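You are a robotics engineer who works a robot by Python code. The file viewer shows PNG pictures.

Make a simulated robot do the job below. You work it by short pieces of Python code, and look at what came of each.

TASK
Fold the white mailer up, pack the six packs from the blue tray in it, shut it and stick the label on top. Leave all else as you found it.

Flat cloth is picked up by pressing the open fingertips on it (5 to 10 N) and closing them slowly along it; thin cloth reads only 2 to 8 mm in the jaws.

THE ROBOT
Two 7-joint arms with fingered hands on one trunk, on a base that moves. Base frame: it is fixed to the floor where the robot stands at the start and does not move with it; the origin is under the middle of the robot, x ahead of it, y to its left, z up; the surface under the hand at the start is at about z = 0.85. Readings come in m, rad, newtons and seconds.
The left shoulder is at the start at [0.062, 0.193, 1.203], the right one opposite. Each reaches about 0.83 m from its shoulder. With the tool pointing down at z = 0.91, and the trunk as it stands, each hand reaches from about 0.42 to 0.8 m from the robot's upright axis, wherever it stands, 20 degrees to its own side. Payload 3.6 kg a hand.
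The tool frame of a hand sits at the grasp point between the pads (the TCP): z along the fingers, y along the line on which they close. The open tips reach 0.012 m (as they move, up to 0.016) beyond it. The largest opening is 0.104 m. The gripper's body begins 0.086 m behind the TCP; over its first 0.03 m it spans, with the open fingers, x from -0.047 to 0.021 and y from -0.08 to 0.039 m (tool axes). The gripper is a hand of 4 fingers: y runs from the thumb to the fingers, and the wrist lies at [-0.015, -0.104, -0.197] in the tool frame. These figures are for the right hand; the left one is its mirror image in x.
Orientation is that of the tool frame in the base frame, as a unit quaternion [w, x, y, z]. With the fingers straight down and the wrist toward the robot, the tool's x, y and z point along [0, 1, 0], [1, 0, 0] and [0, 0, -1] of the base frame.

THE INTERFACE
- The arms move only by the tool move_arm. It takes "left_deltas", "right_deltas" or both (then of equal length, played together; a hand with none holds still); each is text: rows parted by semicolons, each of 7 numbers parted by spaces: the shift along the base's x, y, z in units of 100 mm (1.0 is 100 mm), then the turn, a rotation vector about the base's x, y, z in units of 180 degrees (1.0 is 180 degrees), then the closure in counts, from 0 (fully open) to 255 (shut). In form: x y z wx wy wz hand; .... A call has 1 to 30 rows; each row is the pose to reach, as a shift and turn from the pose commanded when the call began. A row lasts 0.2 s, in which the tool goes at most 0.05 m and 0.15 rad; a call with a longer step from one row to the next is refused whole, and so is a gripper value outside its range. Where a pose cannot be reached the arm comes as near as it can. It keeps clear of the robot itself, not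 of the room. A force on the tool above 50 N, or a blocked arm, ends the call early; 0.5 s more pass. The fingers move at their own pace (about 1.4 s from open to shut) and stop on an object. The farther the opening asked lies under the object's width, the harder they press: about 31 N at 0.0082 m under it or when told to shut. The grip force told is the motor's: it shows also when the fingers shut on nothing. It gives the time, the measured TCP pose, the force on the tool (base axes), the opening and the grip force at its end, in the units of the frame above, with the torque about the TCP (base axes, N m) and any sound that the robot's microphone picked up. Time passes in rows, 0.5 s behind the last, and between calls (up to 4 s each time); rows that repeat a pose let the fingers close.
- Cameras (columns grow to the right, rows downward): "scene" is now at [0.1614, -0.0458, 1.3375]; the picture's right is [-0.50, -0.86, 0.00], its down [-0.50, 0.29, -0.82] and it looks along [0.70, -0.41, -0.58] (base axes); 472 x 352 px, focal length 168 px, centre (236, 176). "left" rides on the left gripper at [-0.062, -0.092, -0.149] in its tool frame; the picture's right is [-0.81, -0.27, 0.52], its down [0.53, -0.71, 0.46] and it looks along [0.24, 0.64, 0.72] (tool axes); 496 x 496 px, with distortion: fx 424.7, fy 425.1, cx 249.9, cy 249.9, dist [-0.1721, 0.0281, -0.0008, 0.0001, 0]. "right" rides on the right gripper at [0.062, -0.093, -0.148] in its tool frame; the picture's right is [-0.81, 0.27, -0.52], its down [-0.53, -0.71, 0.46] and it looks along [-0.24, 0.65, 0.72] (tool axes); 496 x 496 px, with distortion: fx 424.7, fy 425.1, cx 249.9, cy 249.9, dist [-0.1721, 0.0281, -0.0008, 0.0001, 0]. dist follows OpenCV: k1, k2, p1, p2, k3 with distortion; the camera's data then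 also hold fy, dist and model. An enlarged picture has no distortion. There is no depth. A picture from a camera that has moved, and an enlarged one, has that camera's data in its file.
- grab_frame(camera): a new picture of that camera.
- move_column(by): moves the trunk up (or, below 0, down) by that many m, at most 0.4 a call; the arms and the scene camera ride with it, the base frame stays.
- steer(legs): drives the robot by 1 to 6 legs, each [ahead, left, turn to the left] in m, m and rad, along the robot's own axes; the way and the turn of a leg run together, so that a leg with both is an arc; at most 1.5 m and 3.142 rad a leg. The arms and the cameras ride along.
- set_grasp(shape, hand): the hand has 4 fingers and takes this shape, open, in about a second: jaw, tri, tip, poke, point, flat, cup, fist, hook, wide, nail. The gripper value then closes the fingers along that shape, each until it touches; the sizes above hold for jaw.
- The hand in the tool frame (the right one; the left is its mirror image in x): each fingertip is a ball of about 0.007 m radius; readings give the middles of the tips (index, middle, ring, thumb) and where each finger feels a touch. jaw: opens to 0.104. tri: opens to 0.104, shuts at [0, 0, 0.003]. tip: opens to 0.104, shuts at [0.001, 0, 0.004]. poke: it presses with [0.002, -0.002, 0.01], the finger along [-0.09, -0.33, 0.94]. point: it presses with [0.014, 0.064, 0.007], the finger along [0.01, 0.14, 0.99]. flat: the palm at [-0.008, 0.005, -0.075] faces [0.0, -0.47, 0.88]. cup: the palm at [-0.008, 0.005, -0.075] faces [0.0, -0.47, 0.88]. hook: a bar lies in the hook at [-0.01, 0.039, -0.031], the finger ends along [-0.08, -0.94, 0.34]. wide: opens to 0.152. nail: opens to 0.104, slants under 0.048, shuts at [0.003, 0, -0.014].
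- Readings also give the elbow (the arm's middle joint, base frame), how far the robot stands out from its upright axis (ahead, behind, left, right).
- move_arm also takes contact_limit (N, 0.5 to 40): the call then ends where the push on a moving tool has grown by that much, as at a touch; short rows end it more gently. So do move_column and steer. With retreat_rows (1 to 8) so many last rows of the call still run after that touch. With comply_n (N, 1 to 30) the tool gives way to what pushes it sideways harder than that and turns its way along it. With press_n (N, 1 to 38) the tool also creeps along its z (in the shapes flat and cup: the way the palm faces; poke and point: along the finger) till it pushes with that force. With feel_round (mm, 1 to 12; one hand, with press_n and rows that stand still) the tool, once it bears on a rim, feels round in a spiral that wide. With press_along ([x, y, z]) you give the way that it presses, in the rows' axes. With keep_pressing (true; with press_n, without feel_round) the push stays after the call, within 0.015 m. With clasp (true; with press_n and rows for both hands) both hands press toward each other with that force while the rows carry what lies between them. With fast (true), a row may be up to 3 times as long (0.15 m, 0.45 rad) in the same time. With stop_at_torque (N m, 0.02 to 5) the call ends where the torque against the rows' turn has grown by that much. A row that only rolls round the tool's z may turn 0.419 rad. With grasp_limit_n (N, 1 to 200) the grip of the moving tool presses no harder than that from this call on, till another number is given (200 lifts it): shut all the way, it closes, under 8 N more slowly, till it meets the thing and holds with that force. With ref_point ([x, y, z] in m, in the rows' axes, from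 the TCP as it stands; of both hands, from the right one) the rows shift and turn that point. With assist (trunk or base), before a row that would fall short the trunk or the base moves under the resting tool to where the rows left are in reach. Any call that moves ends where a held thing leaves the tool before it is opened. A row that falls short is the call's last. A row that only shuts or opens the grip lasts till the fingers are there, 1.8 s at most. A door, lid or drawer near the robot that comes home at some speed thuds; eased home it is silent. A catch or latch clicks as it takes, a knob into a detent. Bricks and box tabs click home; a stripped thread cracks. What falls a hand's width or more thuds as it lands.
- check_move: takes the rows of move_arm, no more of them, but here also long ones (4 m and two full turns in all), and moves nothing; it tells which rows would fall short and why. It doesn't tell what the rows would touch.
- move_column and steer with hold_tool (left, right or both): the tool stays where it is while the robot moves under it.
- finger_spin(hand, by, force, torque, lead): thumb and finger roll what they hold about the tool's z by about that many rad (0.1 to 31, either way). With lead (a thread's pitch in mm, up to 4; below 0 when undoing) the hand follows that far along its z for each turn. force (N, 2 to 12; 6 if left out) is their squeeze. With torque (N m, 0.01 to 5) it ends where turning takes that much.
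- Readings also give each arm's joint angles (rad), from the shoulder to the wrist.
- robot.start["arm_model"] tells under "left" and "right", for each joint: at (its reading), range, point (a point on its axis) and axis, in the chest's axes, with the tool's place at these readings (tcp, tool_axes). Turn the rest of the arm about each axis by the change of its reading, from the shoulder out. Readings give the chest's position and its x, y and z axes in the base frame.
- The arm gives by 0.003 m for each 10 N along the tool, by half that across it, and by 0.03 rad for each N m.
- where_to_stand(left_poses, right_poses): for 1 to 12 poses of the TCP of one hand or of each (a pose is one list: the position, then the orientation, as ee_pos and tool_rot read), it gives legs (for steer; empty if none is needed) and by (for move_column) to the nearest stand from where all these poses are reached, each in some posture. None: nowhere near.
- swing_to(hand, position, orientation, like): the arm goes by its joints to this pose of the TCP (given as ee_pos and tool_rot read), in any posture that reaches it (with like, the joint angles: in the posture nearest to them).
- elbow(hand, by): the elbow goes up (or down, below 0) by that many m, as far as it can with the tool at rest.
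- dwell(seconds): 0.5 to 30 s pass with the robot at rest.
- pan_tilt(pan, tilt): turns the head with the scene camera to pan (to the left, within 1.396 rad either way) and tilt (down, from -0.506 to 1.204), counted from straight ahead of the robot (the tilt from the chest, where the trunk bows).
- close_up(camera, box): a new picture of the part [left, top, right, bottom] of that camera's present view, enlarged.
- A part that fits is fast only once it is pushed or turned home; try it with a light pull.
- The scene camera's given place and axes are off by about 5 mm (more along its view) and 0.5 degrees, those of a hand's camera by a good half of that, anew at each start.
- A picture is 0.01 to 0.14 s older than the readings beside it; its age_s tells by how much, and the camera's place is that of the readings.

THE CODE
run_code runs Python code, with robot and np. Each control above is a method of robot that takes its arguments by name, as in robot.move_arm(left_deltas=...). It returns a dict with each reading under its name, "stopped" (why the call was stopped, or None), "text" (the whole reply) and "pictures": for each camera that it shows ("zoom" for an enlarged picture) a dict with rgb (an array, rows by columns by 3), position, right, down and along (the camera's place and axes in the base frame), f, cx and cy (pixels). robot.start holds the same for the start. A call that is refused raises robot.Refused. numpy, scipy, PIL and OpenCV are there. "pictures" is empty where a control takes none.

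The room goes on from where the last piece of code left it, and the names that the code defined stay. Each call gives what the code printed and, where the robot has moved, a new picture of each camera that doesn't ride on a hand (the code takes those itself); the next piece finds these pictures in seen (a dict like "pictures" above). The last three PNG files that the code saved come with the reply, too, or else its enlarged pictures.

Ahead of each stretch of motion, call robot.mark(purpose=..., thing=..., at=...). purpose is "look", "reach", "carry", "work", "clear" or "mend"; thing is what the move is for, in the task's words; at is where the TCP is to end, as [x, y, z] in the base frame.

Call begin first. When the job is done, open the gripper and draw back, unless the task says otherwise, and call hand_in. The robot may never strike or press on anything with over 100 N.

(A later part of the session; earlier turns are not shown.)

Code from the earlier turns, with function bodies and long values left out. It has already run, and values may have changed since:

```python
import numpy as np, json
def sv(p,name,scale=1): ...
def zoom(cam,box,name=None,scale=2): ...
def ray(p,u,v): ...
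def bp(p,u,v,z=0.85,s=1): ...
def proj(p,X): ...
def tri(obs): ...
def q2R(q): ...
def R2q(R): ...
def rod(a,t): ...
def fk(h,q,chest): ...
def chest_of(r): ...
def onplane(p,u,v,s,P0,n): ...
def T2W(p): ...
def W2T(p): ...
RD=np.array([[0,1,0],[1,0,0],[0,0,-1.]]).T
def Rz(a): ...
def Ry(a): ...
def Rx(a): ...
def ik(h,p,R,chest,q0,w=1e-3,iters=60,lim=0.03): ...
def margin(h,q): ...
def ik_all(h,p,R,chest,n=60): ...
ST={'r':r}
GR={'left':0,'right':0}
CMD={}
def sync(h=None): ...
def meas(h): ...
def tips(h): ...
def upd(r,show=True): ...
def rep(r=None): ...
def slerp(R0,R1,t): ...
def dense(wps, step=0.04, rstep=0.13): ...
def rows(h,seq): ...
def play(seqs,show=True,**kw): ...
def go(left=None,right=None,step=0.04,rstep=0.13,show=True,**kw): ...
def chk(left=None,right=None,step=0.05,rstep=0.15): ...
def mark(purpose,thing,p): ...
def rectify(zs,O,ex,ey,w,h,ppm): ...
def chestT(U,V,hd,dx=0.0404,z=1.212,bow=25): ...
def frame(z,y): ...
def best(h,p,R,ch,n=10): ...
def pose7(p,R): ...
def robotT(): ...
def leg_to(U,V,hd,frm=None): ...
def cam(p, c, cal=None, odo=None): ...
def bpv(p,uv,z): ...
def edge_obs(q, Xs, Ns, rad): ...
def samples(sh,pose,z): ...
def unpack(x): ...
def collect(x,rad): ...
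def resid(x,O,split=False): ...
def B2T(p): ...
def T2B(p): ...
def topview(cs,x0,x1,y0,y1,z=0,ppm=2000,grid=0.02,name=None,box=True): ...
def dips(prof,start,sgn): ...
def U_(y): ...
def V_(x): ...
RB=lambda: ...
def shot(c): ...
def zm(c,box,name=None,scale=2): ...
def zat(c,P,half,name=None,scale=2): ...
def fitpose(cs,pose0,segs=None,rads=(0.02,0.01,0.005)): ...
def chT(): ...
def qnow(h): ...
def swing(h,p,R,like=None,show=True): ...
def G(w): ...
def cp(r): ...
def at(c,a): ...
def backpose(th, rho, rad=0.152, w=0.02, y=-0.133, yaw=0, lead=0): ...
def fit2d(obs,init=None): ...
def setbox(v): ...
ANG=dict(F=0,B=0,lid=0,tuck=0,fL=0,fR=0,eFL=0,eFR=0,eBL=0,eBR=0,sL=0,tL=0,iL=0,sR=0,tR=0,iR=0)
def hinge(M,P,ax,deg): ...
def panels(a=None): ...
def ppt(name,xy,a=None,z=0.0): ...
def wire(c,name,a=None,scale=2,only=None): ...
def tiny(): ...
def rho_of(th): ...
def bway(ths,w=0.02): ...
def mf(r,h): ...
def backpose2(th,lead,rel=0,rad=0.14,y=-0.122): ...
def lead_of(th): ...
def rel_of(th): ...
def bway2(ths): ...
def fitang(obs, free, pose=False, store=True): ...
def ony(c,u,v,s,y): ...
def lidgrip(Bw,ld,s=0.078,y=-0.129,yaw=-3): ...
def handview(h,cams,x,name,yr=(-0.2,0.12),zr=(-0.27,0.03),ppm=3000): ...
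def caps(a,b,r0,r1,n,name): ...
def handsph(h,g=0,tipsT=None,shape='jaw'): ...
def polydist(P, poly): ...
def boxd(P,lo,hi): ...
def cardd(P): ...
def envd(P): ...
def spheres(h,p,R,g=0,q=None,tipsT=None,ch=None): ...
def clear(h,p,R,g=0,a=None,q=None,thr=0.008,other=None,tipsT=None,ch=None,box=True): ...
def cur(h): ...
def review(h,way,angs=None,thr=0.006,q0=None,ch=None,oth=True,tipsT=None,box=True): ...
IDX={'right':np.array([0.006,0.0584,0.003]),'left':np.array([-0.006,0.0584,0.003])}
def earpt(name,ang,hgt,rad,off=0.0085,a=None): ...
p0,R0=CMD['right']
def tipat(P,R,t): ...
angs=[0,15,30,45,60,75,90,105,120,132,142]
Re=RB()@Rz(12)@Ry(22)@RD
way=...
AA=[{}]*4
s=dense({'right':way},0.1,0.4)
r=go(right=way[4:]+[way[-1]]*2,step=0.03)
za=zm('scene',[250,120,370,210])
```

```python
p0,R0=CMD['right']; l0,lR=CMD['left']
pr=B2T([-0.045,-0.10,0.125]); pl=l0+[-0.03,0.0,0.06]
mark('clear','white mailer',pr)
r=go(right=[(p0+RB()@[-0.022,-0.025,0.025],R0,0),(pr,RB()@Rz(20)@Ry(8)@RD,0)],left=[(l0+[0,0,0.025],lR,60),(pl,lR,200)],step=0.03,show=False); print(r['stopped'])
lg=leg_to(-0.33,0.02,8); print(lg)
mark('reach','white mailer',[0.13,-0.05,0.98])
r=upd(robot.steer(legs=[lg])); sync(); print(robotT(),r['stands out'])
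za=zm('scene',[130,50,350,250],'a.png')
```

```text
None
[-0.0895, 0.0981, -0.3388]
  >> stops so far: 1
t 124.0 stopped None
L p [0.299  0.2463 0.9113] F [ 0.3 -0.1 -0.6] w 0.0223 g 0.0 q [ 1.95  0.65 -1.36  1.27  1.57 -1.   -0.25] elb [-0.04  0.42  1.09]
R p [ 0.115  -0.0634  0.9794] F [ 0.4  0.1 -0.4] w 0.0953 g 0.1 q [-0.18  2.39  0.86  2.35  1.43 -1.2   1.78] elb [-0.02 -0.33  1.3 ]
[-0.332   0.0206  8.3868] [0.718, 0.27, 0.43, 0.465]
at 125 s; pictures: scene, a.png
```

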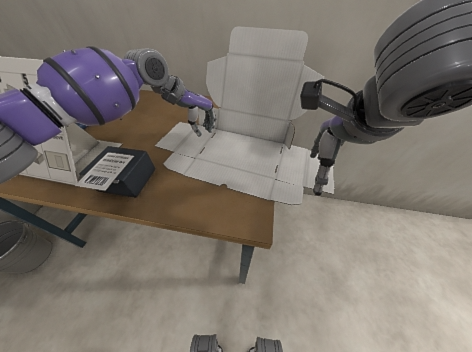

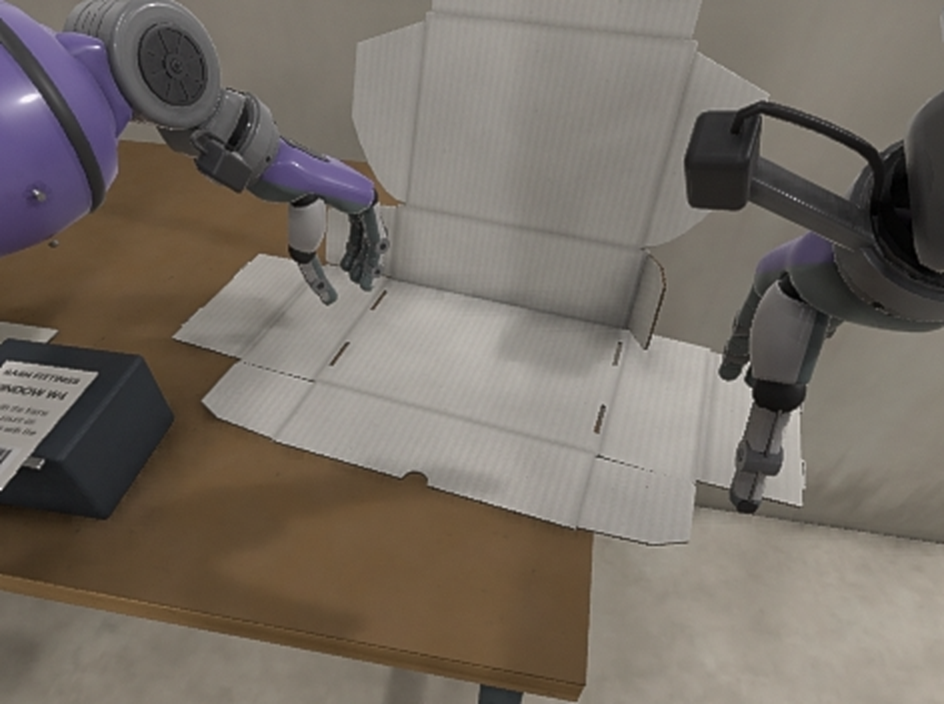

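```python
ANG['eBR']=75
obs=[(za,404,207,2,'lid',(.1652,.1224)),(za,641,247,2,'lid',(.1652,-.1224)),(za,427,12,2,'lid',(.335,.1224)),(za,697,40,2,'lid',(.335,-.1224)),(za,357,43,2,'fL',(.305,.1916)),(za,769,93,2,'fR',(.305,-.1916)),
(za,665,287,2,'eBR',(.1475,-.213)),(za,647,349,2,'eBR',(.091,-.212)),(za,202,402,2,'eFL',(-.1475,.213)),(za,173,336,2,'iL',(-.0815,.2952)),(za,803,504,2,'iR',(-.0815,-.2952)),(za,577,527,2,'F',(-.1652,-.13)),(za,277,442,2,'F',(-.1652,.13)),(za,689,541,2,'eFR',(-.1475,-.213))]
fitang(obs,['B','lid','eBR','sR'],pose=True)
hR=RB()@Rz(-20)@RD; hp=B2T([0.025,0.055,0.013])
review('left',[(hp,hR,235)],[{'F':145}],thr=0.015)
r=upd(robot.set_grasp(shape='nail',hand='right'),False); GR['right']=0
Rs=RB()@Rz(0)@RD; ps=B2T([-0.168,-0.06,0.035])
mark('reach','white mailer',ps)
r=go(left=[(hp+[0,0.01,0.03],hR,235),(hp+[0,0,0.003],hR,235)],right=[(ps+[0,-0.02,0.035],Rs,110),(ps,Rs,150)],step=0.02)
print(r['right_fingertips'],r['left_fingertips'])
zat('scene',ps+[0,0,0.03],45,'a.png'); sv(shot('right'),'b.png',1.6)
```

```text
{'B': 66.3, 'lid': -3.3, 'eBR': 74.8, 'sR': -1.7} [295.6 114.4  -8.5] res px [1.5 1.9 0.7 1.5 2.  0.3 0.5 0.7 1.2 1.9 0.6 1.  3.  2. ]
0 [0.025 0.055 0.013] m0.84  {'table:index': 10, 'table:indexTip': 5, 'table:middle': 12, 'table:middleTip': 5, 'table:ring': 14, 'table:ringTip': 9, 'table:thumb': 13, 'table:thumbTip': 6, 'base:index': 7, 'base:indexTip': 2, 'base:middle': 9, 'base:middleTip': 2, 'base:ring': 11, 'base:ringTip': 6, 'base:thumb': 10, 'base:thumbTip': 3}
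  >> right hand out of reach, approached as far as the arm can: row 6 (row 6: joint 2 at its end (1 is at the shoulder); short by 0.021 m and 0.017 rad)
  >> left joints allow a turn about the tool's z of: [0.698, -1.92]
  >> right joints allow a turn about the tool's z of: [0.0, -2.618]
  >> stops so far: 1
t 129.8 stopped None
L p [0.3241 0.1841 0.8969] F [-0.6 -0.1 -0.9] w 0.0137 g 5.7 q [ 1.98  0.49 -1.44  1.24  1.38 -0.95  0.09] elb [-0.01  0.38  1.09]
R p [0.1205 0.0234 0.9378] F [-1.1  0.7 -0.7] w 0.0698 g 12.7 q [-0.91  2.56  1.5   2.26  1.09 -1.73  1.94] elb [ 0.07 -0.26  1.16]
[[0.0006, 0.0274, 0.002], [-0.0095, -0.0042, -0.0489], [-0.0245, -0.0067, -0.0562], [0.0008, -0.029, 0.0015]] [[-0.005, 0.0091, 0.0022], [0.0102, 0.0085, -0.0003], [0.0269, 0.0134, 0.0008], [0.0001, 0.0002, -0.0026]]
at 130 s; pictures: scene, a.png, b.png
```

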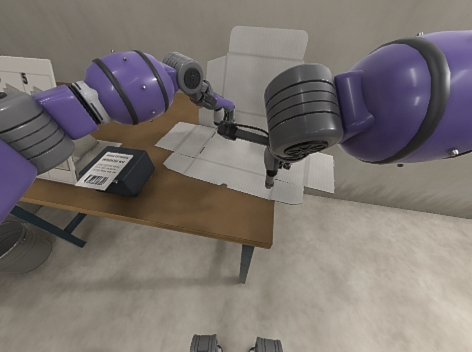

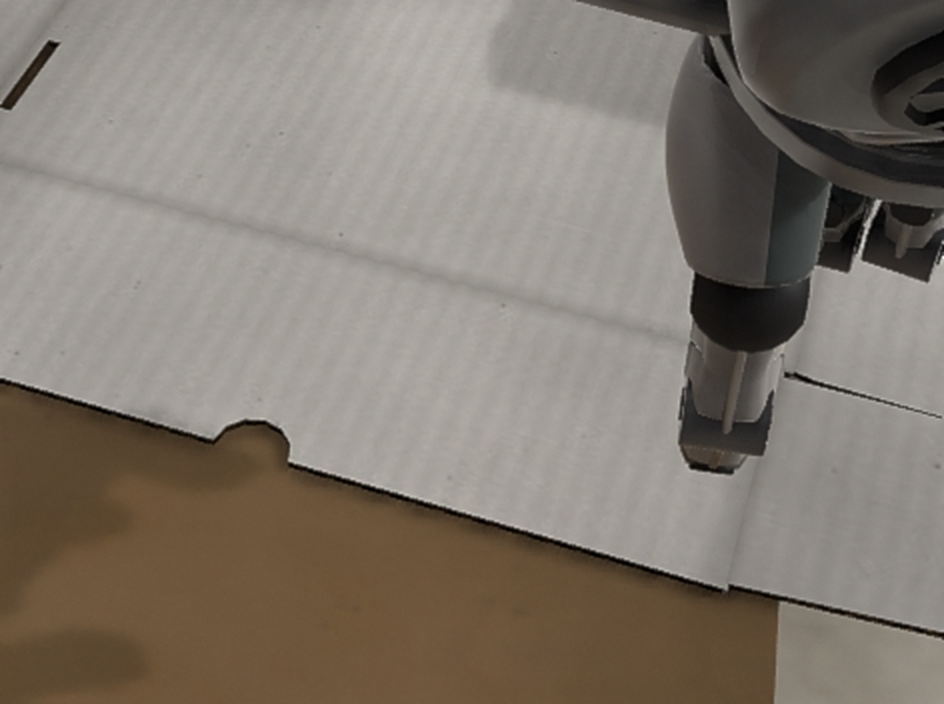

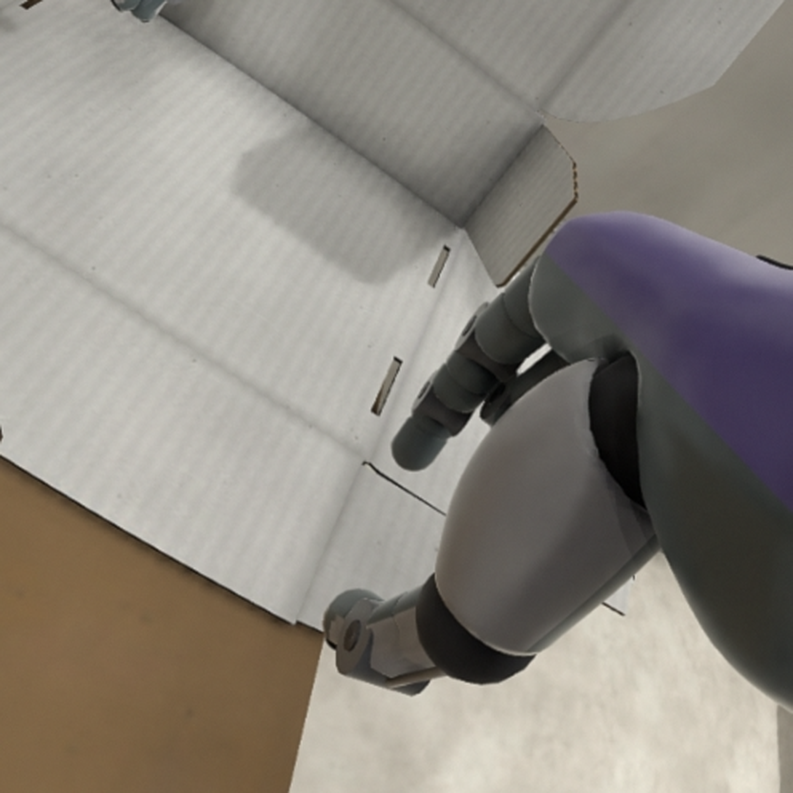

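```python
def play(seqs,show=True,**kw):
    n=len(next(iter(seqs.values()))); r=None
    nch=int(np.ceil(n/30)); sz=int(np.ceil(n/nch))
    for i in range(0,n,sz):
        part={h:s[i:i+sz] for h,s in seqs.items()}
        r=robot.move_arm(**{h+'_deltas':rows(h,s) for h,s in part.items()},**kw); ST['r']=r
        for h,s in part.items(): CMD[h]=(s[-1][0],s[-1][1]); GR[h]=int(round(s[-1][2]))
        short='out of reach' in r['text'] or 'short by' in r['text']
        if r['stopped'] or short:
            for h in part: sync(h)
            if not show: rep(r)
            r['bad']=True
            break
    if show: rep(r)
    return r
sync(); GR['right']=110; GR['left']=235
ch=chT(); print(fk('right',qnow('right'),ch)[2][1])
for yaw,y in ((0,-0.085),(15,-0.085)):
  for xx,zz in ((-0.16,0.0),(-0.06,0.08)):
    p=B2T([xx,y,zz]); R=RB()@Rz(yaw)@RD
    sols=[q for q in ik_all('right',p,R,ch,60) if q[5]<0]; sols.sort(key=lambda q:fk('right',q,ch)[2][3][2]); print(yaw,p)
    for q in sols[::max(1,len(sols)//6)]: print('  ',q.round(2),margin('right',q).min().round(2),fk('right',q,ch)[2][3].round(3))
tiny()
```

```text
[-0.2261 -0.1583  1.1276]
0 [0.1248 0.054  0.853 ]
   [ 0.82 -0.16 -0.55  2.16 -0.51 -1.98  0.54] 0.03 [-0.13  -0.078  0.84 ]
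   [ 0.7  -0.37 -0.44  2.16 -0.7  -1.84  0.32] 0.03 [-0.173 -0.025  0.849]
   [ 0.7  -0.37 -0.44  2.16 -0.7  -1.83  0.32] 0.03 [-0.173 -0.025  0.849]
   [ 1.6   0.44 -1.33  2.16  0.51 -1.98  1.69] 0.03 [ 0.046 -0.227  0.988]
   [ 1.63  0.45 -1.37  2.16  0.54 -1.96  1.72] 0.05 [ 0.05  -0.228  0.997]
   [ 1.86  0.46 -1.59  2.16  0.7  -1.83  1.91] 0.18 [ 0.07  -0.231  1.054]
   [ 2.4   0.31 -2.14  2.16  0.98 -1.4   2.28] 0.35 [ 0.078 -0.186  1.2  ]
0 [0.2237 0.0392 0.933 ]
   [ 1.15 -0.36 -0.2   1.9  -0.57 -1.94  0.24] 0.04 [-0.056 -0.016  0.906]
   [ 1.15 -0.37 -0.2   1.9  -0.57 -1.94  0.24] 0.03 [-0.057 -0.015  0.906]
   [ 1.15 -0.37 -0.2   1.9  -0.58 -1.94  0.23] 0.03 [-0.057 -0.015  0.906]
   [ 1.15 -0.37 -0.2   1.9  -0.58 -1.93  0.23] 0.03 [-0.057 -0.015  0.906]
   [ 1.15 -0.37 -0.2   1.9  -0.58 -1.93  0.23] 0.03 [-0.057 -0.015  0.906]
   [ 1.97  0.51 -1.39  1.9   0.83 -1.74  1.56] 0.27 [ 0.073 -0.244  1.092]
   [ 1.98  0.51 -1.4   1.9   0.84 -1.73  1.57] 0.27 [ 0.074 -0.244  1.094]
   [ 2.11  0.52 -1.56  1.9   0.93 -1.64  1.64] 0.37 [ 0.075 -0.246  1.128]
   [ 2.32  0.5  -1.8   1.9   1.05 -1.48  1.75] 0.53 [ 0.072 -0.242  1.179]
15 [0.1248 0.054  0.853 ]
   [ 0.78 -0.16 -0.47  2.22 -0.35 -1.9   0.3 ] 0.11 [-0.138 -0.083  0.836]
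   [ 0.69 -0.37 -0.36  2.22 -0.51 -1.8   0.07] 0.04 [-0.176 -0.029  0.847]
   [ 0.69 -0.37 -0.36  2.22 -0.51 -1.8   0.06] 0.03 [-0.176 -0.028  0.847]
   [ 0.68 -0.37 -0.36  2.22 -0.52 -1.8   0.06] 0.03 [-0.176 -0.027  0.847]
   [ 1.17  0.34 -0.88  2.22  0.2  -1.95  1.01] 0.06 [-0.024 -0.212  0.894]
   [ 1.56  0.53 -1.29  2.22  0.51 -1.8   1.43] 0.21 [ 0.037 -0.255  0.986]
   [ 1.96  0.55 -1.7   2.22  0.7  -1.59  1.73] 0.29 [ 0.068 -0.257  1.081]
   [ 2.33  0.45 -2.08  2.22  0.83 -1.33  2.  ] 0.29 [ 0.076 -0.228  1.177]
15 [0.2237 0.0392 0.933 ]
   [ 1.14 -0.35 -0.14  1.94 -0.39 -1.92  0.01] 0.05 [-0.055 -0.022  0.903]
   [ 1.14 -0.37 -0.12  1.94 -0.41 -1.91 -0.01] 0.03 [-0.057 -0.017  0.905]
   [ 1.45  0.33 -0.73  1.94  0.42 -1.91  0.86] 0.1 [ 0.034 -0.203  0.958]
   [ 1.74  0.53 -1.11  1.94  0.72 -1.71  1.16] 0.29 [ 0.058 -0.254  1.036]
   [-0.99  2.54  1.53  1.94  0.96 -1.43  1.42] 0.03 [ 0.066 -0.272  1.137]
   [-0.99  2.54  1.53  1.94  0.96 -1.43  1.42] 0.03 [ 0.066 -0.272  1.137]
   [-0.98  2.54  1.53  1.94  0.96 -1.42  1.42] 0.03 [ 0.066 -0.272  1.139]
at 130 s; pictures: none.png
```

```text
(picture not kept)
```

```python
Rs=RB()@Rz(8)@RD; ps=B2T([-0.168,-0.08,0.075])
qg,e=ik('right',ps,Rs,ch,[2.1,0.5,-1.7,2.2,0.8,-1.6,1.9]); print(qg,e)
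q0=qnow('right')
for t in np.linspace(0,1,11):
    q=q0+(qg-q0)*t; p,Rm,P,_=fk('right',q,ch); print(round(t,1),p.round(3),'w',P[5].round(2),'e',P[3].round(2),clear('right',p,Rm,110,q=q,other=cur('left')))
tiny()
```

```text
[ 2.1753  0.4855 -1.64    2.241   0.9775 -1.7153  1.8794] 2.599508208588154e-05
0.0 [0.121 0.022 0.939] w [0.02 0.02 1.14] e [ 0.07 -0.26  1.16] {}
0.1 [ 0.178 -0.106  0.971] w [ 0.06 -0.05  1.15] e [ 0.02 -0.33  1.22] {}
0.2 [ 0.188 -0.227  1.001] w [ 0.08 -0.13  1.17] e [-0.04 -0.38  1.24] {}
0.3 [ 0.165 -0.315  1.   ] w [ 0.08 -0.21  1.17] e [-0.1  -0.43  1.22] {}
0.4 [ 0.138 -0.35   0.966] w [ 0.07 -0.26  1.16] e [-0.14 -0.46  1.18] {}
0.5 [ 0.128 -0.326  0.918] w [ 0.06 -0.27  1.13] e [-0.15 -0.46  1.11] {}
0.6 [ 0.136 -0.252  0.884] w [ 0.07 -0.24  1.1 ] e [-0.12 -0.45  1.06] {}
0.7 [ 0.146 -0.15   0.878] w [ 0.08 -0.17  1.09] e [-0.07 -0.41  1.02] {'iR:indexTip': 7}
0.8 [ 0.143 -0.05   0.894] w [ 0.08 -0.09  1.1 ] e [-0.01 -0.36  1.03] {}
0.9 [0.127 0.025 0.914] w [ 0.05 -0.01  1.12] e [ 0.05 -0.3   1.07] {}
1.0 [0.118 0.06  0.928] w [0.01 0.05 1.13] e [ 0.08 -0.24  1.14] {}
at 130 s; pictures: none.png
```

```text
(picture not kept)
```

```python
ps=B2T([-0.168,-0.085,0.09]); qg,e=ik('right',ps,Rs,ch,qg)
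mark('mend','white mailer',ps)
try:
    r=swing('right',ps,Rs,qg)
except robot.Refused as ex: print('refused',ex)
tiny()
```

```text
>> stops so far: 1
t 135.9 stopped None
L p [0.3243 0.1842 0.8968] F [-0.   0.1  0.1] w 0.011 g 0.2 q [ 1.97  0.49 -1.44  1.23  1.38 -0.94  0.08] elb [-0.02  0.39  1.1 ]
R p [0.1164 0.0542 0.9435] F [ 0.4  0.1 -0.5] w 0.069 g 12.6 q [ 2.28  0.5  -1.71  2.25  1.04 -1.65  1.91] elb [ 0.07 -0.24  1.18]
at 136 s; pictures: scene, none.png
```

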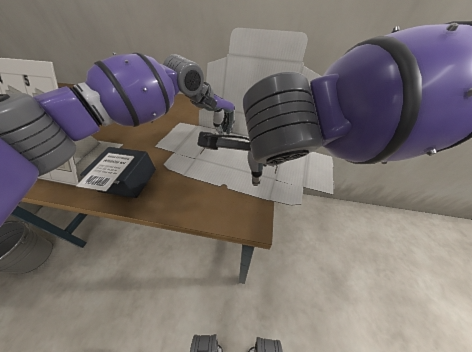

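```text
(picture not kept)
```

```python
ps=B2T([-0.168,-0.085,0.022])
mark('reach','white mailer',ps)
r=go(left=[(hp+[0,0,0.002],hR,235)],right=[(ps,Rs,160)],step=0.015)
print(r['right_fingertips'],r['left_fingertips'])
mark('work','white mailer',hp)
r=go(left=[(hp-[0,0,0.002],hR,235)]*5,press_n=20,keep_pressing=True); sync('left')
print(r['right_fingertips'])
Rn=shot('right'); sv(Rn,'b.png',1.2); zat('right',tips('right')[[0,3]].mean(0),90,'a.png')
```

```text
>> left joints allow a turn about the tool's z of: [0.698, -1.745]
  >> right joints allow a turn about the tool's z of: [1.222, -1.222]
  >> stops so far: 1
t 137.5 stopped None
L p [0.3276 0.1655 0.8705] F [0.2 0.9 0.5] w 0.0088 g 0.0 q [ 1.94  0.44 -1.45  1.2   1.32 -0.91  0.14] elb [-0.01  0.37  1.08]
R p [0.1144 0.0561 0.8741] F [0.4 0.4 0.5] w 0.036 g 0.1 q [ 2.18  0.47 -1.84  2.24  0.87 -1.6   1.98] elb [ 0.08 -0.23  1.14]
[[0.0017, 0.0254, -0.0143], [-0.0086, -0.0047, -0.0476], [-0.0247, -0.0068, -0.0567], [0.0009, -0.0263, -0.015]] [[-0.0065, 0.0109, 0.0033], [0.0107, 0.011, 0.0039], [0.0266, 0.0116, 0.0003], [0.0001, -0.0126, 0.0028]]
  >> left_mean force: [-1.68, 2.52, 17.38]
  >> left_still pressing with: 20
  >> left_touch: [-, -, -, [-0.0034, -0.0164, 0.0112]]
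  >> right_mean force: [-0.08, 0.05, 0.21]
  >> left joints allow a turn about the tool's z of: [0.698, -1.745]
  >> stops so far: 1
t 138.7 stopped None
L p [0.328  0.1641 0.8654] F [-3.8  1.6 21.2] w 0.0076 g 0.0 q [ 1.92  0.43 -1.45  1.18  1.32 -0.9   0.13] elb [-0.01  0.37  1.08]
R p [0.1129 0.0553 0.8738] F [-0.5 -0.8  0.3] w 0.0375 g 0.1 q [ 2.18  0.47 -1.84  2.24  0.87 -1.6   1.98] elb [ 0.08 -0.23  1.14]
[[0.0017, 0.0261, -0.0146], [-0.0094, -0.0038, -0.0467], [-0.0248, -0.0067, -0.055], [0.0006, -0.0275, -0.015]]
at 139 s; pictures: scene, b.png, a.png
```

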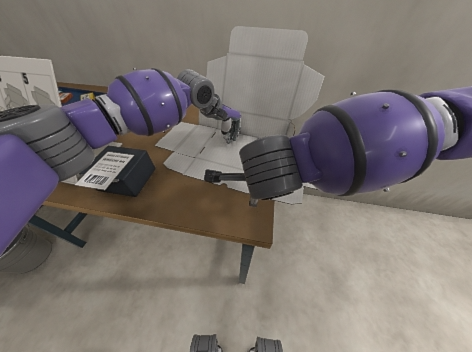

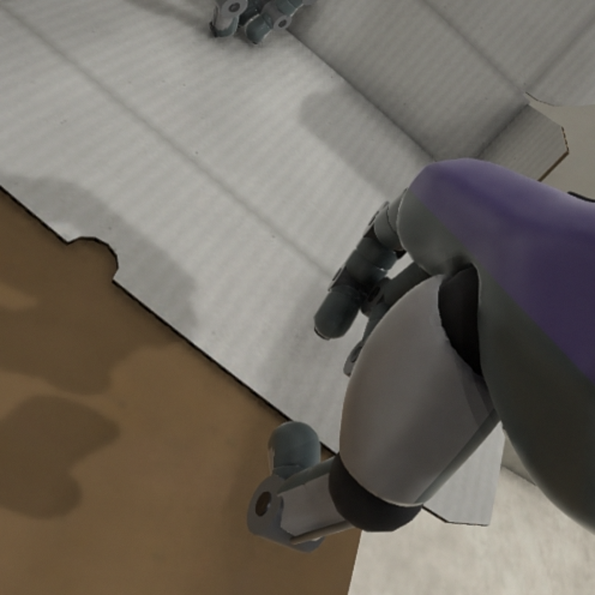

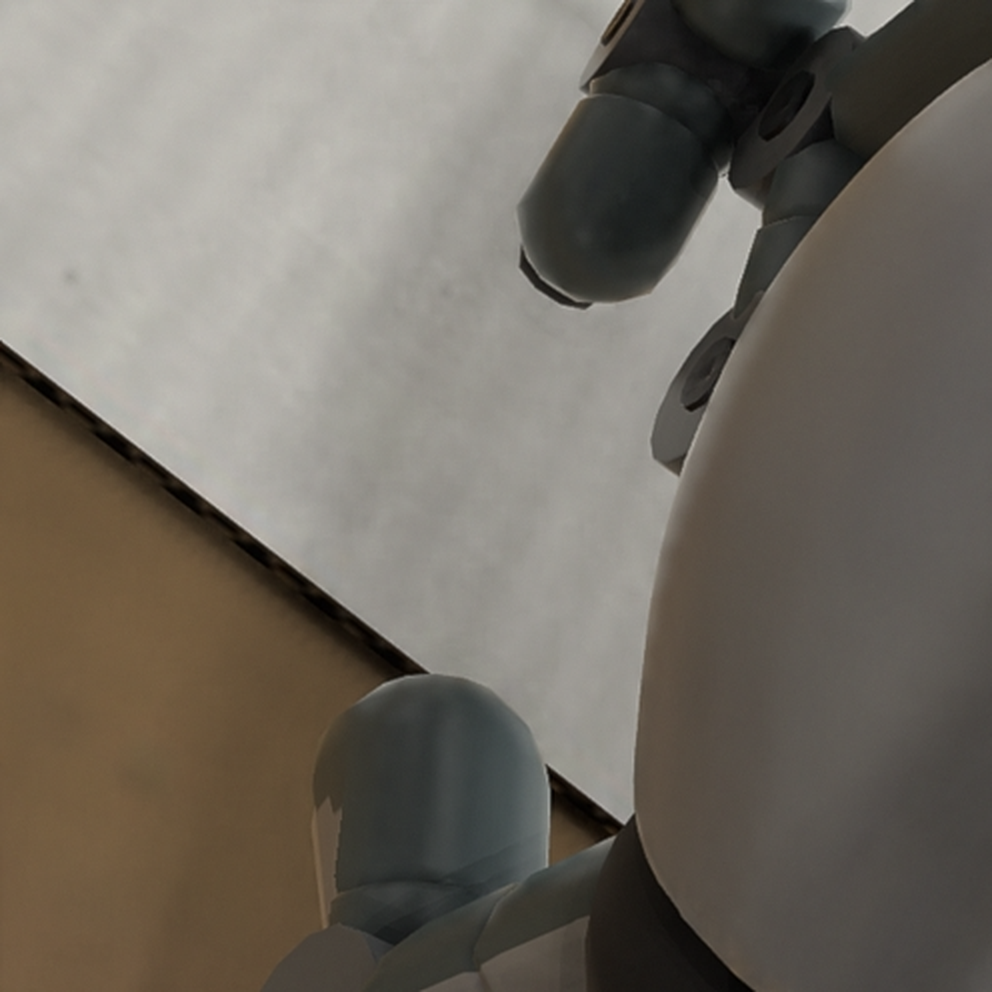

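```python
p,R=meas('right')
ip=(onplane(Rn,263,503,1.2,p+R@[0.0095,0,0],R[:,0])-p)@R; th=np.array(r['right_fingertips'][3]); d=th-ip; print('IP',ip,'slant',np.degrees(np.arctan2(d[1],d[2])))
zz=zat('right',tips('right')[[0,3]].mean(0),90)
print('edge',T2B(bp(zz,5,341,0.853,2)),T2B(bp(zz,425,670,0.853,2)),T2B(bp(zz,620,821,0.853,2)))
TT=np.array([0.0006,-0.027,-0.015])
Rs=RB()@Rz(3)@Ry(-9)@RD
def thumbat(x,z,R=None,y=-0.088): R=Rs if R is None else R; return tipat(B2T([x,y,z]),R,TT)
mark('reach','white mailer',thumbat(-0.181,0.005))
r=go(right=[(thumbat(-0.181,0.012),Rs,160)],step=0.015,show=False)
r=go(right=[(thumbat(-0.181,0.002),Rs,160)],step=0.002,contact_limit=2.5)
print(T2B(tips('right')),r['right_fingertips']); tiny()
```

```text
IP [ 0.0095 -0.0508 -0.0303] slant 56.65493716205873
edge [-0.1668 -0.0508  0.    ] [-0.1673 -0.0979  0.    ] [-0.1674 -0.1209  0.    ]
  >> left_still pressing with: 20
  >> left_touch: [-, [0.0071, 0.0088, 0.012], -, [-0.0029, -0.0144, 0.0124]]
  >> right_touch: [-, -, -, [-0.0027, -0.0289, -0.0066]]
  >> right joints allow a turn about the tool's z of: [1.047, -1.571]
  >> stops so far: 1
  >> stopped in row 5 (right hand): the force on the tool changed by as much as was asked; the commanded pose now lies on the row's line, as far along as the tool got
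t 141.9 stopped stopped in row 5 (right hand): the force on the tool changed by as much as was asked; the commanded pose now lies on the row's line, as far along as the tool got
L p [0.3282 0.1647 0.8652] F [-2.4  2.9 20. ] w 0.0083 g 0.1 q [ 1.92  0.43 -1.45  1.18  1.32 -0.9   0.13] elb [-0.01  0.37  1.08]
R p [0.1316 0.0504 0.8475] F [-0.8  0.6 -0.3] w 0.0376 g 0.0 q [ 2.1   0.41 -1.94  2.21  0.65 -1.71  2.13] elb [ 0.08 -0.21  1.12]
[[-0.1294 -0.0846  0.013 ]
 [-0.1633 -0.0975  0.04  ]
 [-0.1666 -0.1131  0.0478]
 [-0.1822 -0.0885  0.005 ]] [[0.0017, 0.0261, -0.0146], [-0.0094, -0.0038, -0.0467], [-0.0248, -0.0067, -0.055], [0.0006, -0.0275, -0.015]]
at 142 s; pictures: scene, none.png
```

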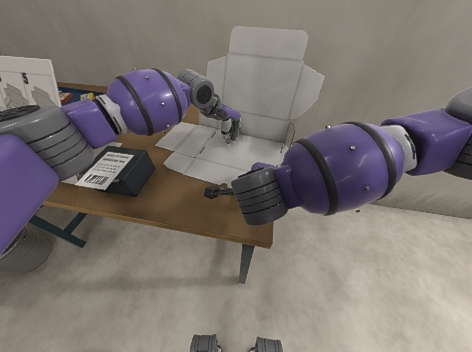

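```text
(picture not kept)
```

```python
p0,R0=CMD['right']; fx=RB()@np.array([1.,0,0])
way=[(p0+fx*d,R0,160) for d in (0,0.003,0.006,0.009,0.011,0.013,0.015,0.017,0.017,0.017)]
mark('work','white mailer',way[-1][0])
r=go(right=way,press_n=3,press_along=[0,0,-1]); print(mf(r,'right'),mf(r,'left'))
print(T2B(tips('right')),r['right_fingertips'])
zat('right',tips('right')[3],70,'a.png',1.6)
```

```text
>> left_mean force: [1.65, 1.64, 19.67]
  >> left_still pressing with: 20
  >> left_touch: [[-0.0095, 0.0116, 0.0114], [0.0071, 0.009, 0.0116], -, [-0.0027, -0.013, 0.0122]]
  >> right_mean force: [-9.65, 1.5, 2.15]
  >> right_touch: [-, -, -, [-0.0033, -0.0248, -0.0071]]
  >> right joints allow a turn about the tool's z of: [1.047, -1.396]
  >> stops so far: 1
t 144.4 stopped None
L p [0.3286 0.1641 0.8652] F [ 1.6  2.4 19. ] w 0.0066 g 0.1 q [ 1.92  0.43 -1.45  1.18  1.32 -0.89  0.13] elb [-0.01  0.37  1.07]
R p [0.1458 0.0489 0.848 ] F [-9.8 -2.3  1.5] w 0.0395 g 0.1 q [ 2.11  0.44 -1.93  2.18  0.65 -1.66  2.08] elb [ 0.08 -0.22  1.12]
[-9.2695 -3.0738  2.15  ] [ 0.7186  2.2126 19.67  ]
[[-0.115  -0.0839  0.0135]
 [-0.1488 -0.0969  0.0406]
 [-0.1521 -0.1125  0.0483]
 [-0.1694 -0.0884  0.006 ]] [[0.0017, 0.0261, -0.0146], [-0.0094, -0.0038, -0.0467], [-0.0248, -0.0067, -0.055], [0.0002, -0.029, -0.0157]]
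at 144 s; pictures: scene, a.png
```

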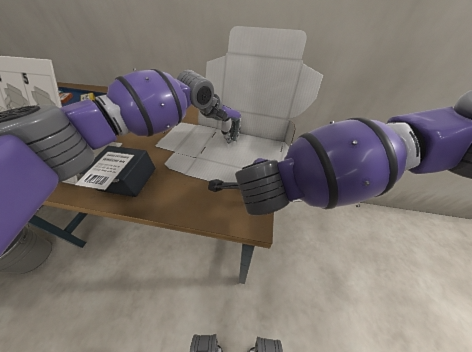

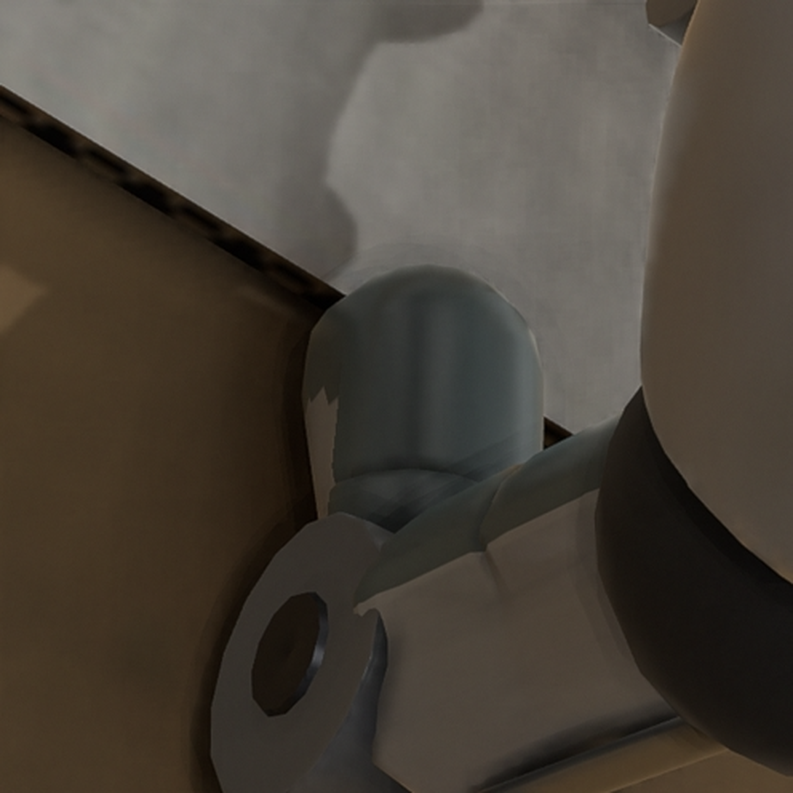

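```python
def about(p,R,P,ax,deg):
    Q=rod(RB()@np.array(ax,float),np.radians(deg)); P=B2T(P); return P+Q@(p-P),Q@R
pS,RS=CMD['right']
way=[(*about(pS,RS,[-0.0867,0,-0.0015],[0,1,0],d),160) for d in (1.5,3,5,7,10,13,13,13)]
mark('work','white mailer',way[-1][0])
r=go(right=way); print(mf(r,'right'),mf(r,'left'))
print(T2B(tips('right')),r['right_fingertips'])
ANG['F']=13
wire(shot('right'),'a.png',scale=1.8,only=['F','eFR','base'])
```

```text
>> left_mean force: [-0.63, 2.52, 19.58]
  >> left_still pressing with: 20
  >> left_touch: [[-0.0067, 0.0046, 0.0075], [0.0068, 0.0051, 0.0095], -, [-0.004, -0.0049, 0.0086]]
  >> right_mean force: [-0.12, 0.24, 0.21]
  >> right joints allow a turn about the tool's z of: [1.396, -3.84]
  >> stops so far: 1
t 146.5 stopped None
L p [0.329  0.1642 0.8624] F [-1.5  2.3 18.6] w 0.0091 g 1.5 q [ 1.92  0.43 -1.45  1.19  1.31 -0.89  0.13] elb [-0.01  0.37  1.07]
R p [0.1502 0.0485 0.8593] F [ 0.5  0.4 -0.7] w 0.0377 g 0.1 q [ 2.13  0.51 -1.81  2.09  0.91 -1.52  1.9 ] elb [ 0.07 -0.24  1.12]
[-0.2164  0.1587  0.21  ] [-1.7116  1.9539 19.58  ]
[[-0.1071 -0.0837  0.0191]
 [-0.1342 -0.0966  0.0531]
 [-0.1357 -0.1122  0.0614]
 [-0.1595 -0.0872  0.0231]] [[0.0017, 0.0261, -0.0146], [-0.0094, -0.0038, -0.0467], [-0.0248, -0.0067, -0.055], [0.001, -0.0265, -0.015]]
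at 146 s; pictures: scene, a.png
```

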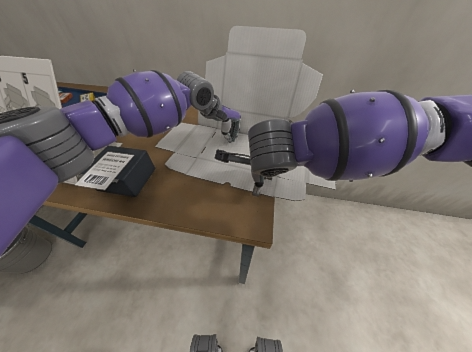

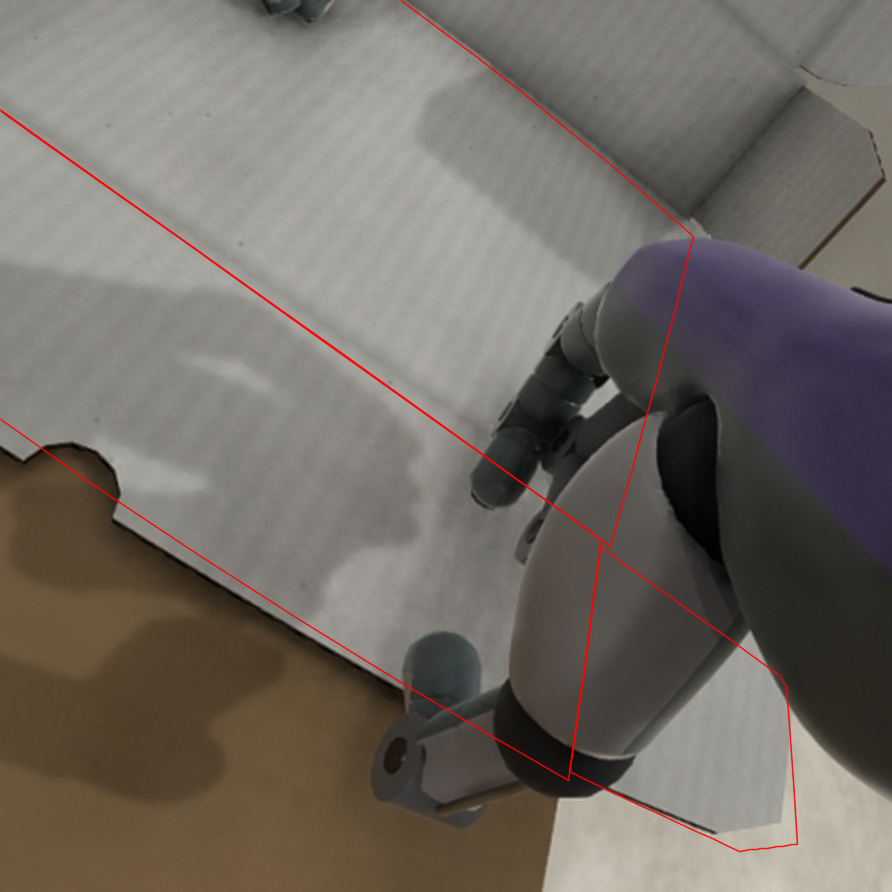

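```python
ANG['F']=0
Rn=shot('right'); za=zm('scene',[150,60,350,210],'a.png')
print('table edge',bp(Rn,559,800,0.85,1.8),bp(Rn,545,890,0.85,1.8))
print(ST['r']['left_fingertips'])
```

```text
table edge [ 0.1157 -0.0031  0.85  ] [ 0.0937 -0.0037  0.85  ]
[[-0.0061, 0.005, 0.0024], [0.0104, 0.0083, 0.0024], [0.0266, 0.0116, 0.0003], [0.0006, -0.0038, -0.0002]]
at 146 s; pictures: a.png
```

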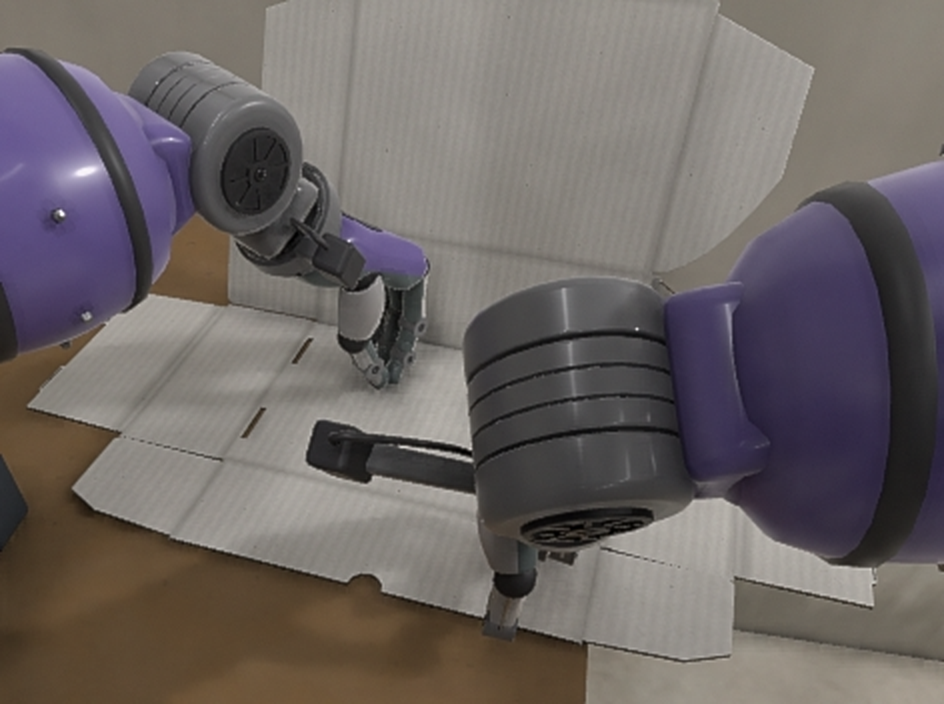

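```python
obs=[(za,655,272,2,'lid',(.1652,-.1224)),(za,266,8,2,'fL',(.305,.1916)),(za,814,67,2,'fR',(.305,-.1916)),(Rn,802,67,1.8,'lid',(.1652,-.1224)),(Rn,884,180,1.8,'eBR',(.1475,-.213)),
(za,72,487,2,'eFL',(-.1475,.213)),(za,27,405,2,'iL',(-.0815,.2952)),(za,873,604,2,'iR',(-.0815,-.2952)),(za,582,642,2,'F',(-.1652,-.13)),(za,170,536,2,'F',(-.1652,.13)),(za,730,656,2,'eFR',(-.1475,-.213)),(Rn,780,821,1.8,'eFR',(-.1475,-.213)),(Rn,113,517,1.8,'F',(-.1652,-.011))]
fitang(obs,['B','lid','eBR','sR'],pose=True)
print(ppt('F',(-.1652,-.13)))
def frontway(th,y,rad,pitch,off=0.0075,yaw=5):
    R=RB()@Rz(yaw)@Ry(pitch)@RD
    return tipat(ppt('F',(-.0867-rad,y),{'F':th},-0.003-off),R,TT),R,160
ye=T2B([0.14,-0.0145,0.853])[1]; print(ye)
pre=[frontway(0,ye,0.097,-24,off=-0.012),frontway(0,ye,0.097,-30,off=0.0105),frontway(0,ye,0.066,-30,off=0.0105)]
arc=[(0,ye,0.066,-30),(6,ye,0.066,-26),(14,ye,0.066,-21),(22,ye+0.003,0.066,-17),(31,ye+0.016,0.065,-13),(41,ye+0.032,0.065,-9),(52,-0.09,0.064,-6),(64,-0.085,0.064,-3),(77,-0.085,0.064,0),(90,-0.085,0.064,2),(103,-0.085,0.064,4),(115,-0.085,0.064,5),(126,-0.085,0.064,6),(135,-0.085,0.064,6),(142,-0.085,0.064,6)]
way=pre+[frontway(*a) for a in arc]
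TN=[[0.0017,0.0261,-0.0146],[-0.0094,-0.0038,-0.0467],[-0.0248,-0.0067,-0.055],list(TT)]
review('right',way,[{}]*3+[{'F':a[0]} for a in arc],tipsT=TN,thr=0.004)
s=dense({'right':way},0.1,0.4); print(robot.check_move(right_deltas=rows('right',s['right']))['text']); tiny()
```

```text
{'B': 66.6, 'lid': -4.6, 'eBR': 75.0, 'sR': -1.3} [301.  112.2  -6.8] res px [5.5 2.4 1.6 5.2 0.3 2.4 0.1 1.3 4.  1.  1.1 3.7 3. ]
[0.1216 0.0028 0.853 ]
-0.1449541204757684
0 [-0.153 -0.143  0.006] m0.08  {}
1 [-0.153 -0.143 -0.013] m0.08  {'table:thumb': 2, 'table:thumbTip': 3}
2 [-0.122 -0.143 -0.013] m0.19  {'eFR:thumb': -8, 'eFR:thumbTip': 3}
3 [-0.122 -0.143 -0.01 ] m0.19  {'eFR:thumb': -8, 'eFR:thumbTip': 0}
4 [-0.123 -0.143 -0.005] m0.17  {'eFR:thumb': -8, 'eFR:thumbTip': 0}
5 [-0.122 -0.143  0.001] m0.17  {'eFR:thumb': -8, 'eFR:thumbTip': 1}
6 [-0.121 -0.14   0.008] m0.18  {'eFR:thumb': -8, 'eFR:thumbTip': 1}
7 [-0.117 -0.127  0.016] m0.23  {'F:thumb': -8, 'F:thumbTip': 0, 'eFR:thumb': -8, 'eFR:thumbTip': 1}
8 [-0.113 -0.111  0.024] m0.31  {'F:thumb': -8, 'F:thumbTip': 1}
9 [-0.105 -0.088  0.031] m0.41  {'F:thumb': -7, 'F:thumbTip': 0}
10 [-0.095 -0.083  0.039] m0.48  {'F:thumb': -5, 'F:thumbTip': 0}
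11 [-0.083 -0.083  0.044] m0.55  {'F:thumb': -3, 'F:thumbTip': 0}
12 [-0.069 -0.083  0.047] m0.62  {'F:thumb': 0, 'F:thumbTip': 0}
13 [-0.055 -0.083  0.046] m0.68  {'F:thumb': 1, 'F:thumbTip': 1}
14 [-0.042 -0.083  0.043] m0.69  {'F:thumb': 3, 'F:thumbTip': 1}
15 [-0.031 -0.083  0.038] m0.71  {'F:thumb': 3, 'F:thumbTip': 1, 'other:camera': 25}
16 [-0.023 -0.083  0.032] m0.71  {'F:thumbTip': 1, 'other:camera': 19}
17 [-0.017 -0.083  0.027] m0.70  {'F:thumbTip': 0, 'other:camera': 16}
every row is in reach
right fingertips at the last pose, as now bent (base frame): [[0.596, -0.623, 0.892], [0.568, -0.623, 0.928], [0.56, -0.637, 0.936], [0.547, -0.604, 0.898]]
at 146 s; pictures: scene, none.png
```

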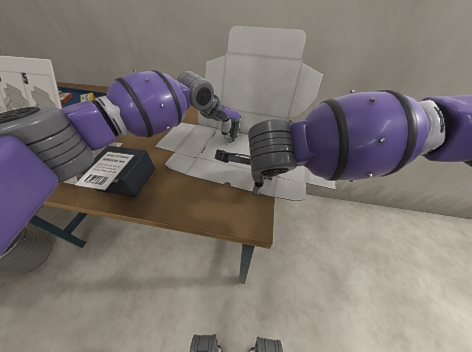

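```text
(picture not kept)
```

```python
pre=[frontway(0,ye,0.097,-22,off=-0.016,yaw=10),frontway(0,ye,0.095,-30,off=0.0115,yaw=10),frontway(0,ye,0.065,-30,off=0.0115,yaw=10)]
way=[frontway(*a,yaw=10) for a in arc]
mark('reach','white mailer',pre[-1][0])
r=go(right=pre,step=0.02,show=False); print(r['stopped'],r.get('right_touch'),T2B(tips('right')))
mark('work','white mailer',way[3][0])
r=go(right=way[:4]+[way[3]]*2,step=0.02); print(mf(r,'right'))
ANG['F']=22
wire(shot('right'),'a.png',scale=1.6,only=['F','eFR','base'])
```

```text
None None [[-0.1046 -0.1346  0.0133]
 [-0.144  -0.1527  0.0262]
 [-0.1479 -0.169   0.0319]
 [-0.1496 -0.1432 -0.0126]]
  >> left_mean force: [-1.01, 2.36, 20.71]
  >> left_still pressing with: 20
  >> left_touch: [[-0.0074, 0.0042, 0.0084], [0.0081, 0.0054, 0.0096], -, [-0.0023, -0.0056, 0.0077]]
  >> right_mean force: [-1.9, -2.05, -5.04]
  >> right_touch: [-, -, -, [0.0031, -0.0252, -0.019]]
  >> right joints allow a turn about the tool's z of: [1.222, -1.222]
  >> stops so far: 1
t 150.3 stopped None
L p [0.3297 0.1634 0.8636] F [-0.   1.3 20. ] w 0.0087 g 1.6 q [ 1.91  0.43 -1.45  1.18  1.31 -0.88  0.13] elb [-0.01  0.37  1.07]
R p [ 0.1658 -0.0085  0.8604] F [-1.9 -2.5 -5.1] w 0.0393 g 0.1 q [ 2.13  0.7  -2.04  2.34  0.34 -1.54  1.96] elb [ 0.05 -0.3   1.12]
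[-0.8318 -2.6684 -5.04  ]
at 150 s; pictures: scene, a.png
```

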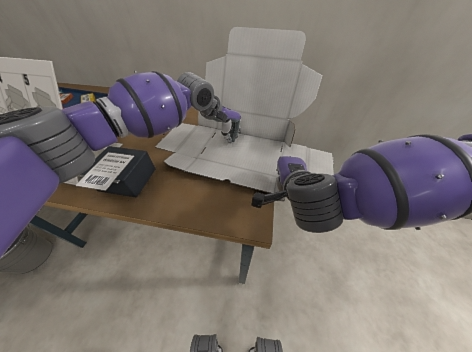

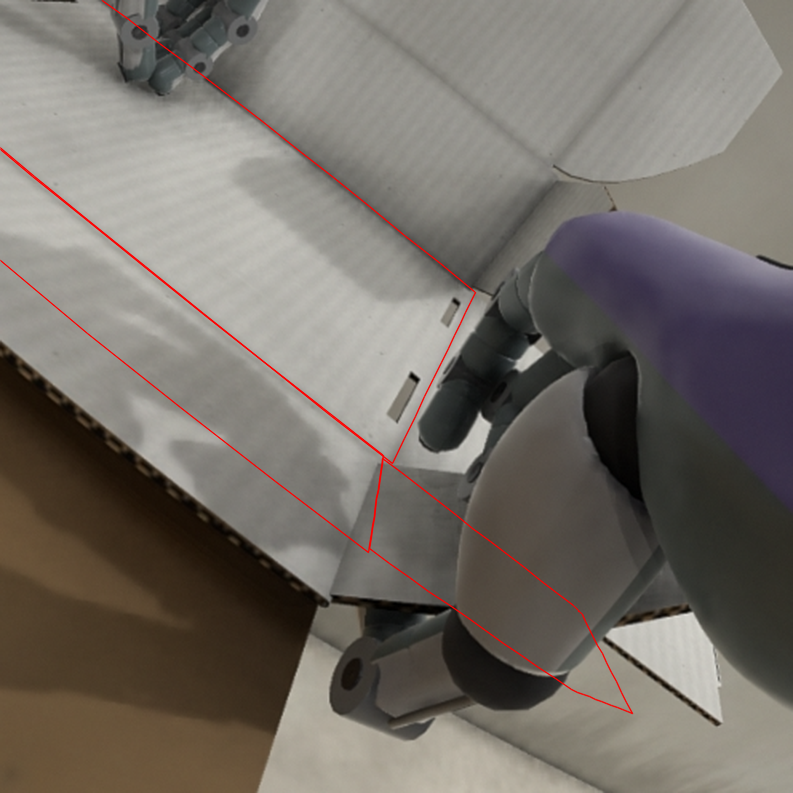

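```python
y1=ye+0.002
way=[frontway(t,y1,0.066,pt,yaw=10) for t,pt in ((28,-14),(35,-11),(42,-9),(48,-8))]
mark('work','white mailer',way[-1][0])
r=go(right=way+[way[-1]]*2,step=0.02); print(mf(r,'right'))
ANG.update(F=30,eFR=45)
Rn=shot('right'); wire(Rn,'a.png',scale=1.6,only=['F','eFR','base'])
za=zm('scene',[150,120,350,230]); wire(za,'b.png',only=['F','eFR','base','eFL'])
```

```text
>> left_mean force: [-0.95, 1.5, 20.5]
  >> left_still pressing with: 20
  >> left_touch: [[-0.0098, 0.006, 0.0085], [0.0072, 0.006, 0.0093], -, [-0.0026, -0.0061, 0.0104]]
  >> right_mean force: [-3.79, -2.34, -5.58]
  >> right_touch: [-, -, [-0.0297, -0.0067, -0.035], [0.0058, -0.0242, -0.0176]]
  >> right joints allow a turn about the tool's z of: [1.396, -1.047]
  >> stops so far: 1
t 152.2 stopped None
L p [0.3285 0.1636 0.8631] F [-0.7  1.2 20.3] w 0.0082 g 0.9 q [ 1.91  0.43 -1.45  1.18  1.31 -0.88  0.13] elb [-0.01  0.37  1.07]
R p [ 0.1756 -0.0122  0.8808] F [-2.8 -3.6 -5.2] w 0.0399 g 0.2 q [ 2.22  0.75 -1.94  2.27  0.63 -1.4   1.79] elb [ 0.04 -0.31  1.15]
[-2.4126 -3.7442 -5.58  ]
at 152 s; pictures: scene, a.png, b.png
```

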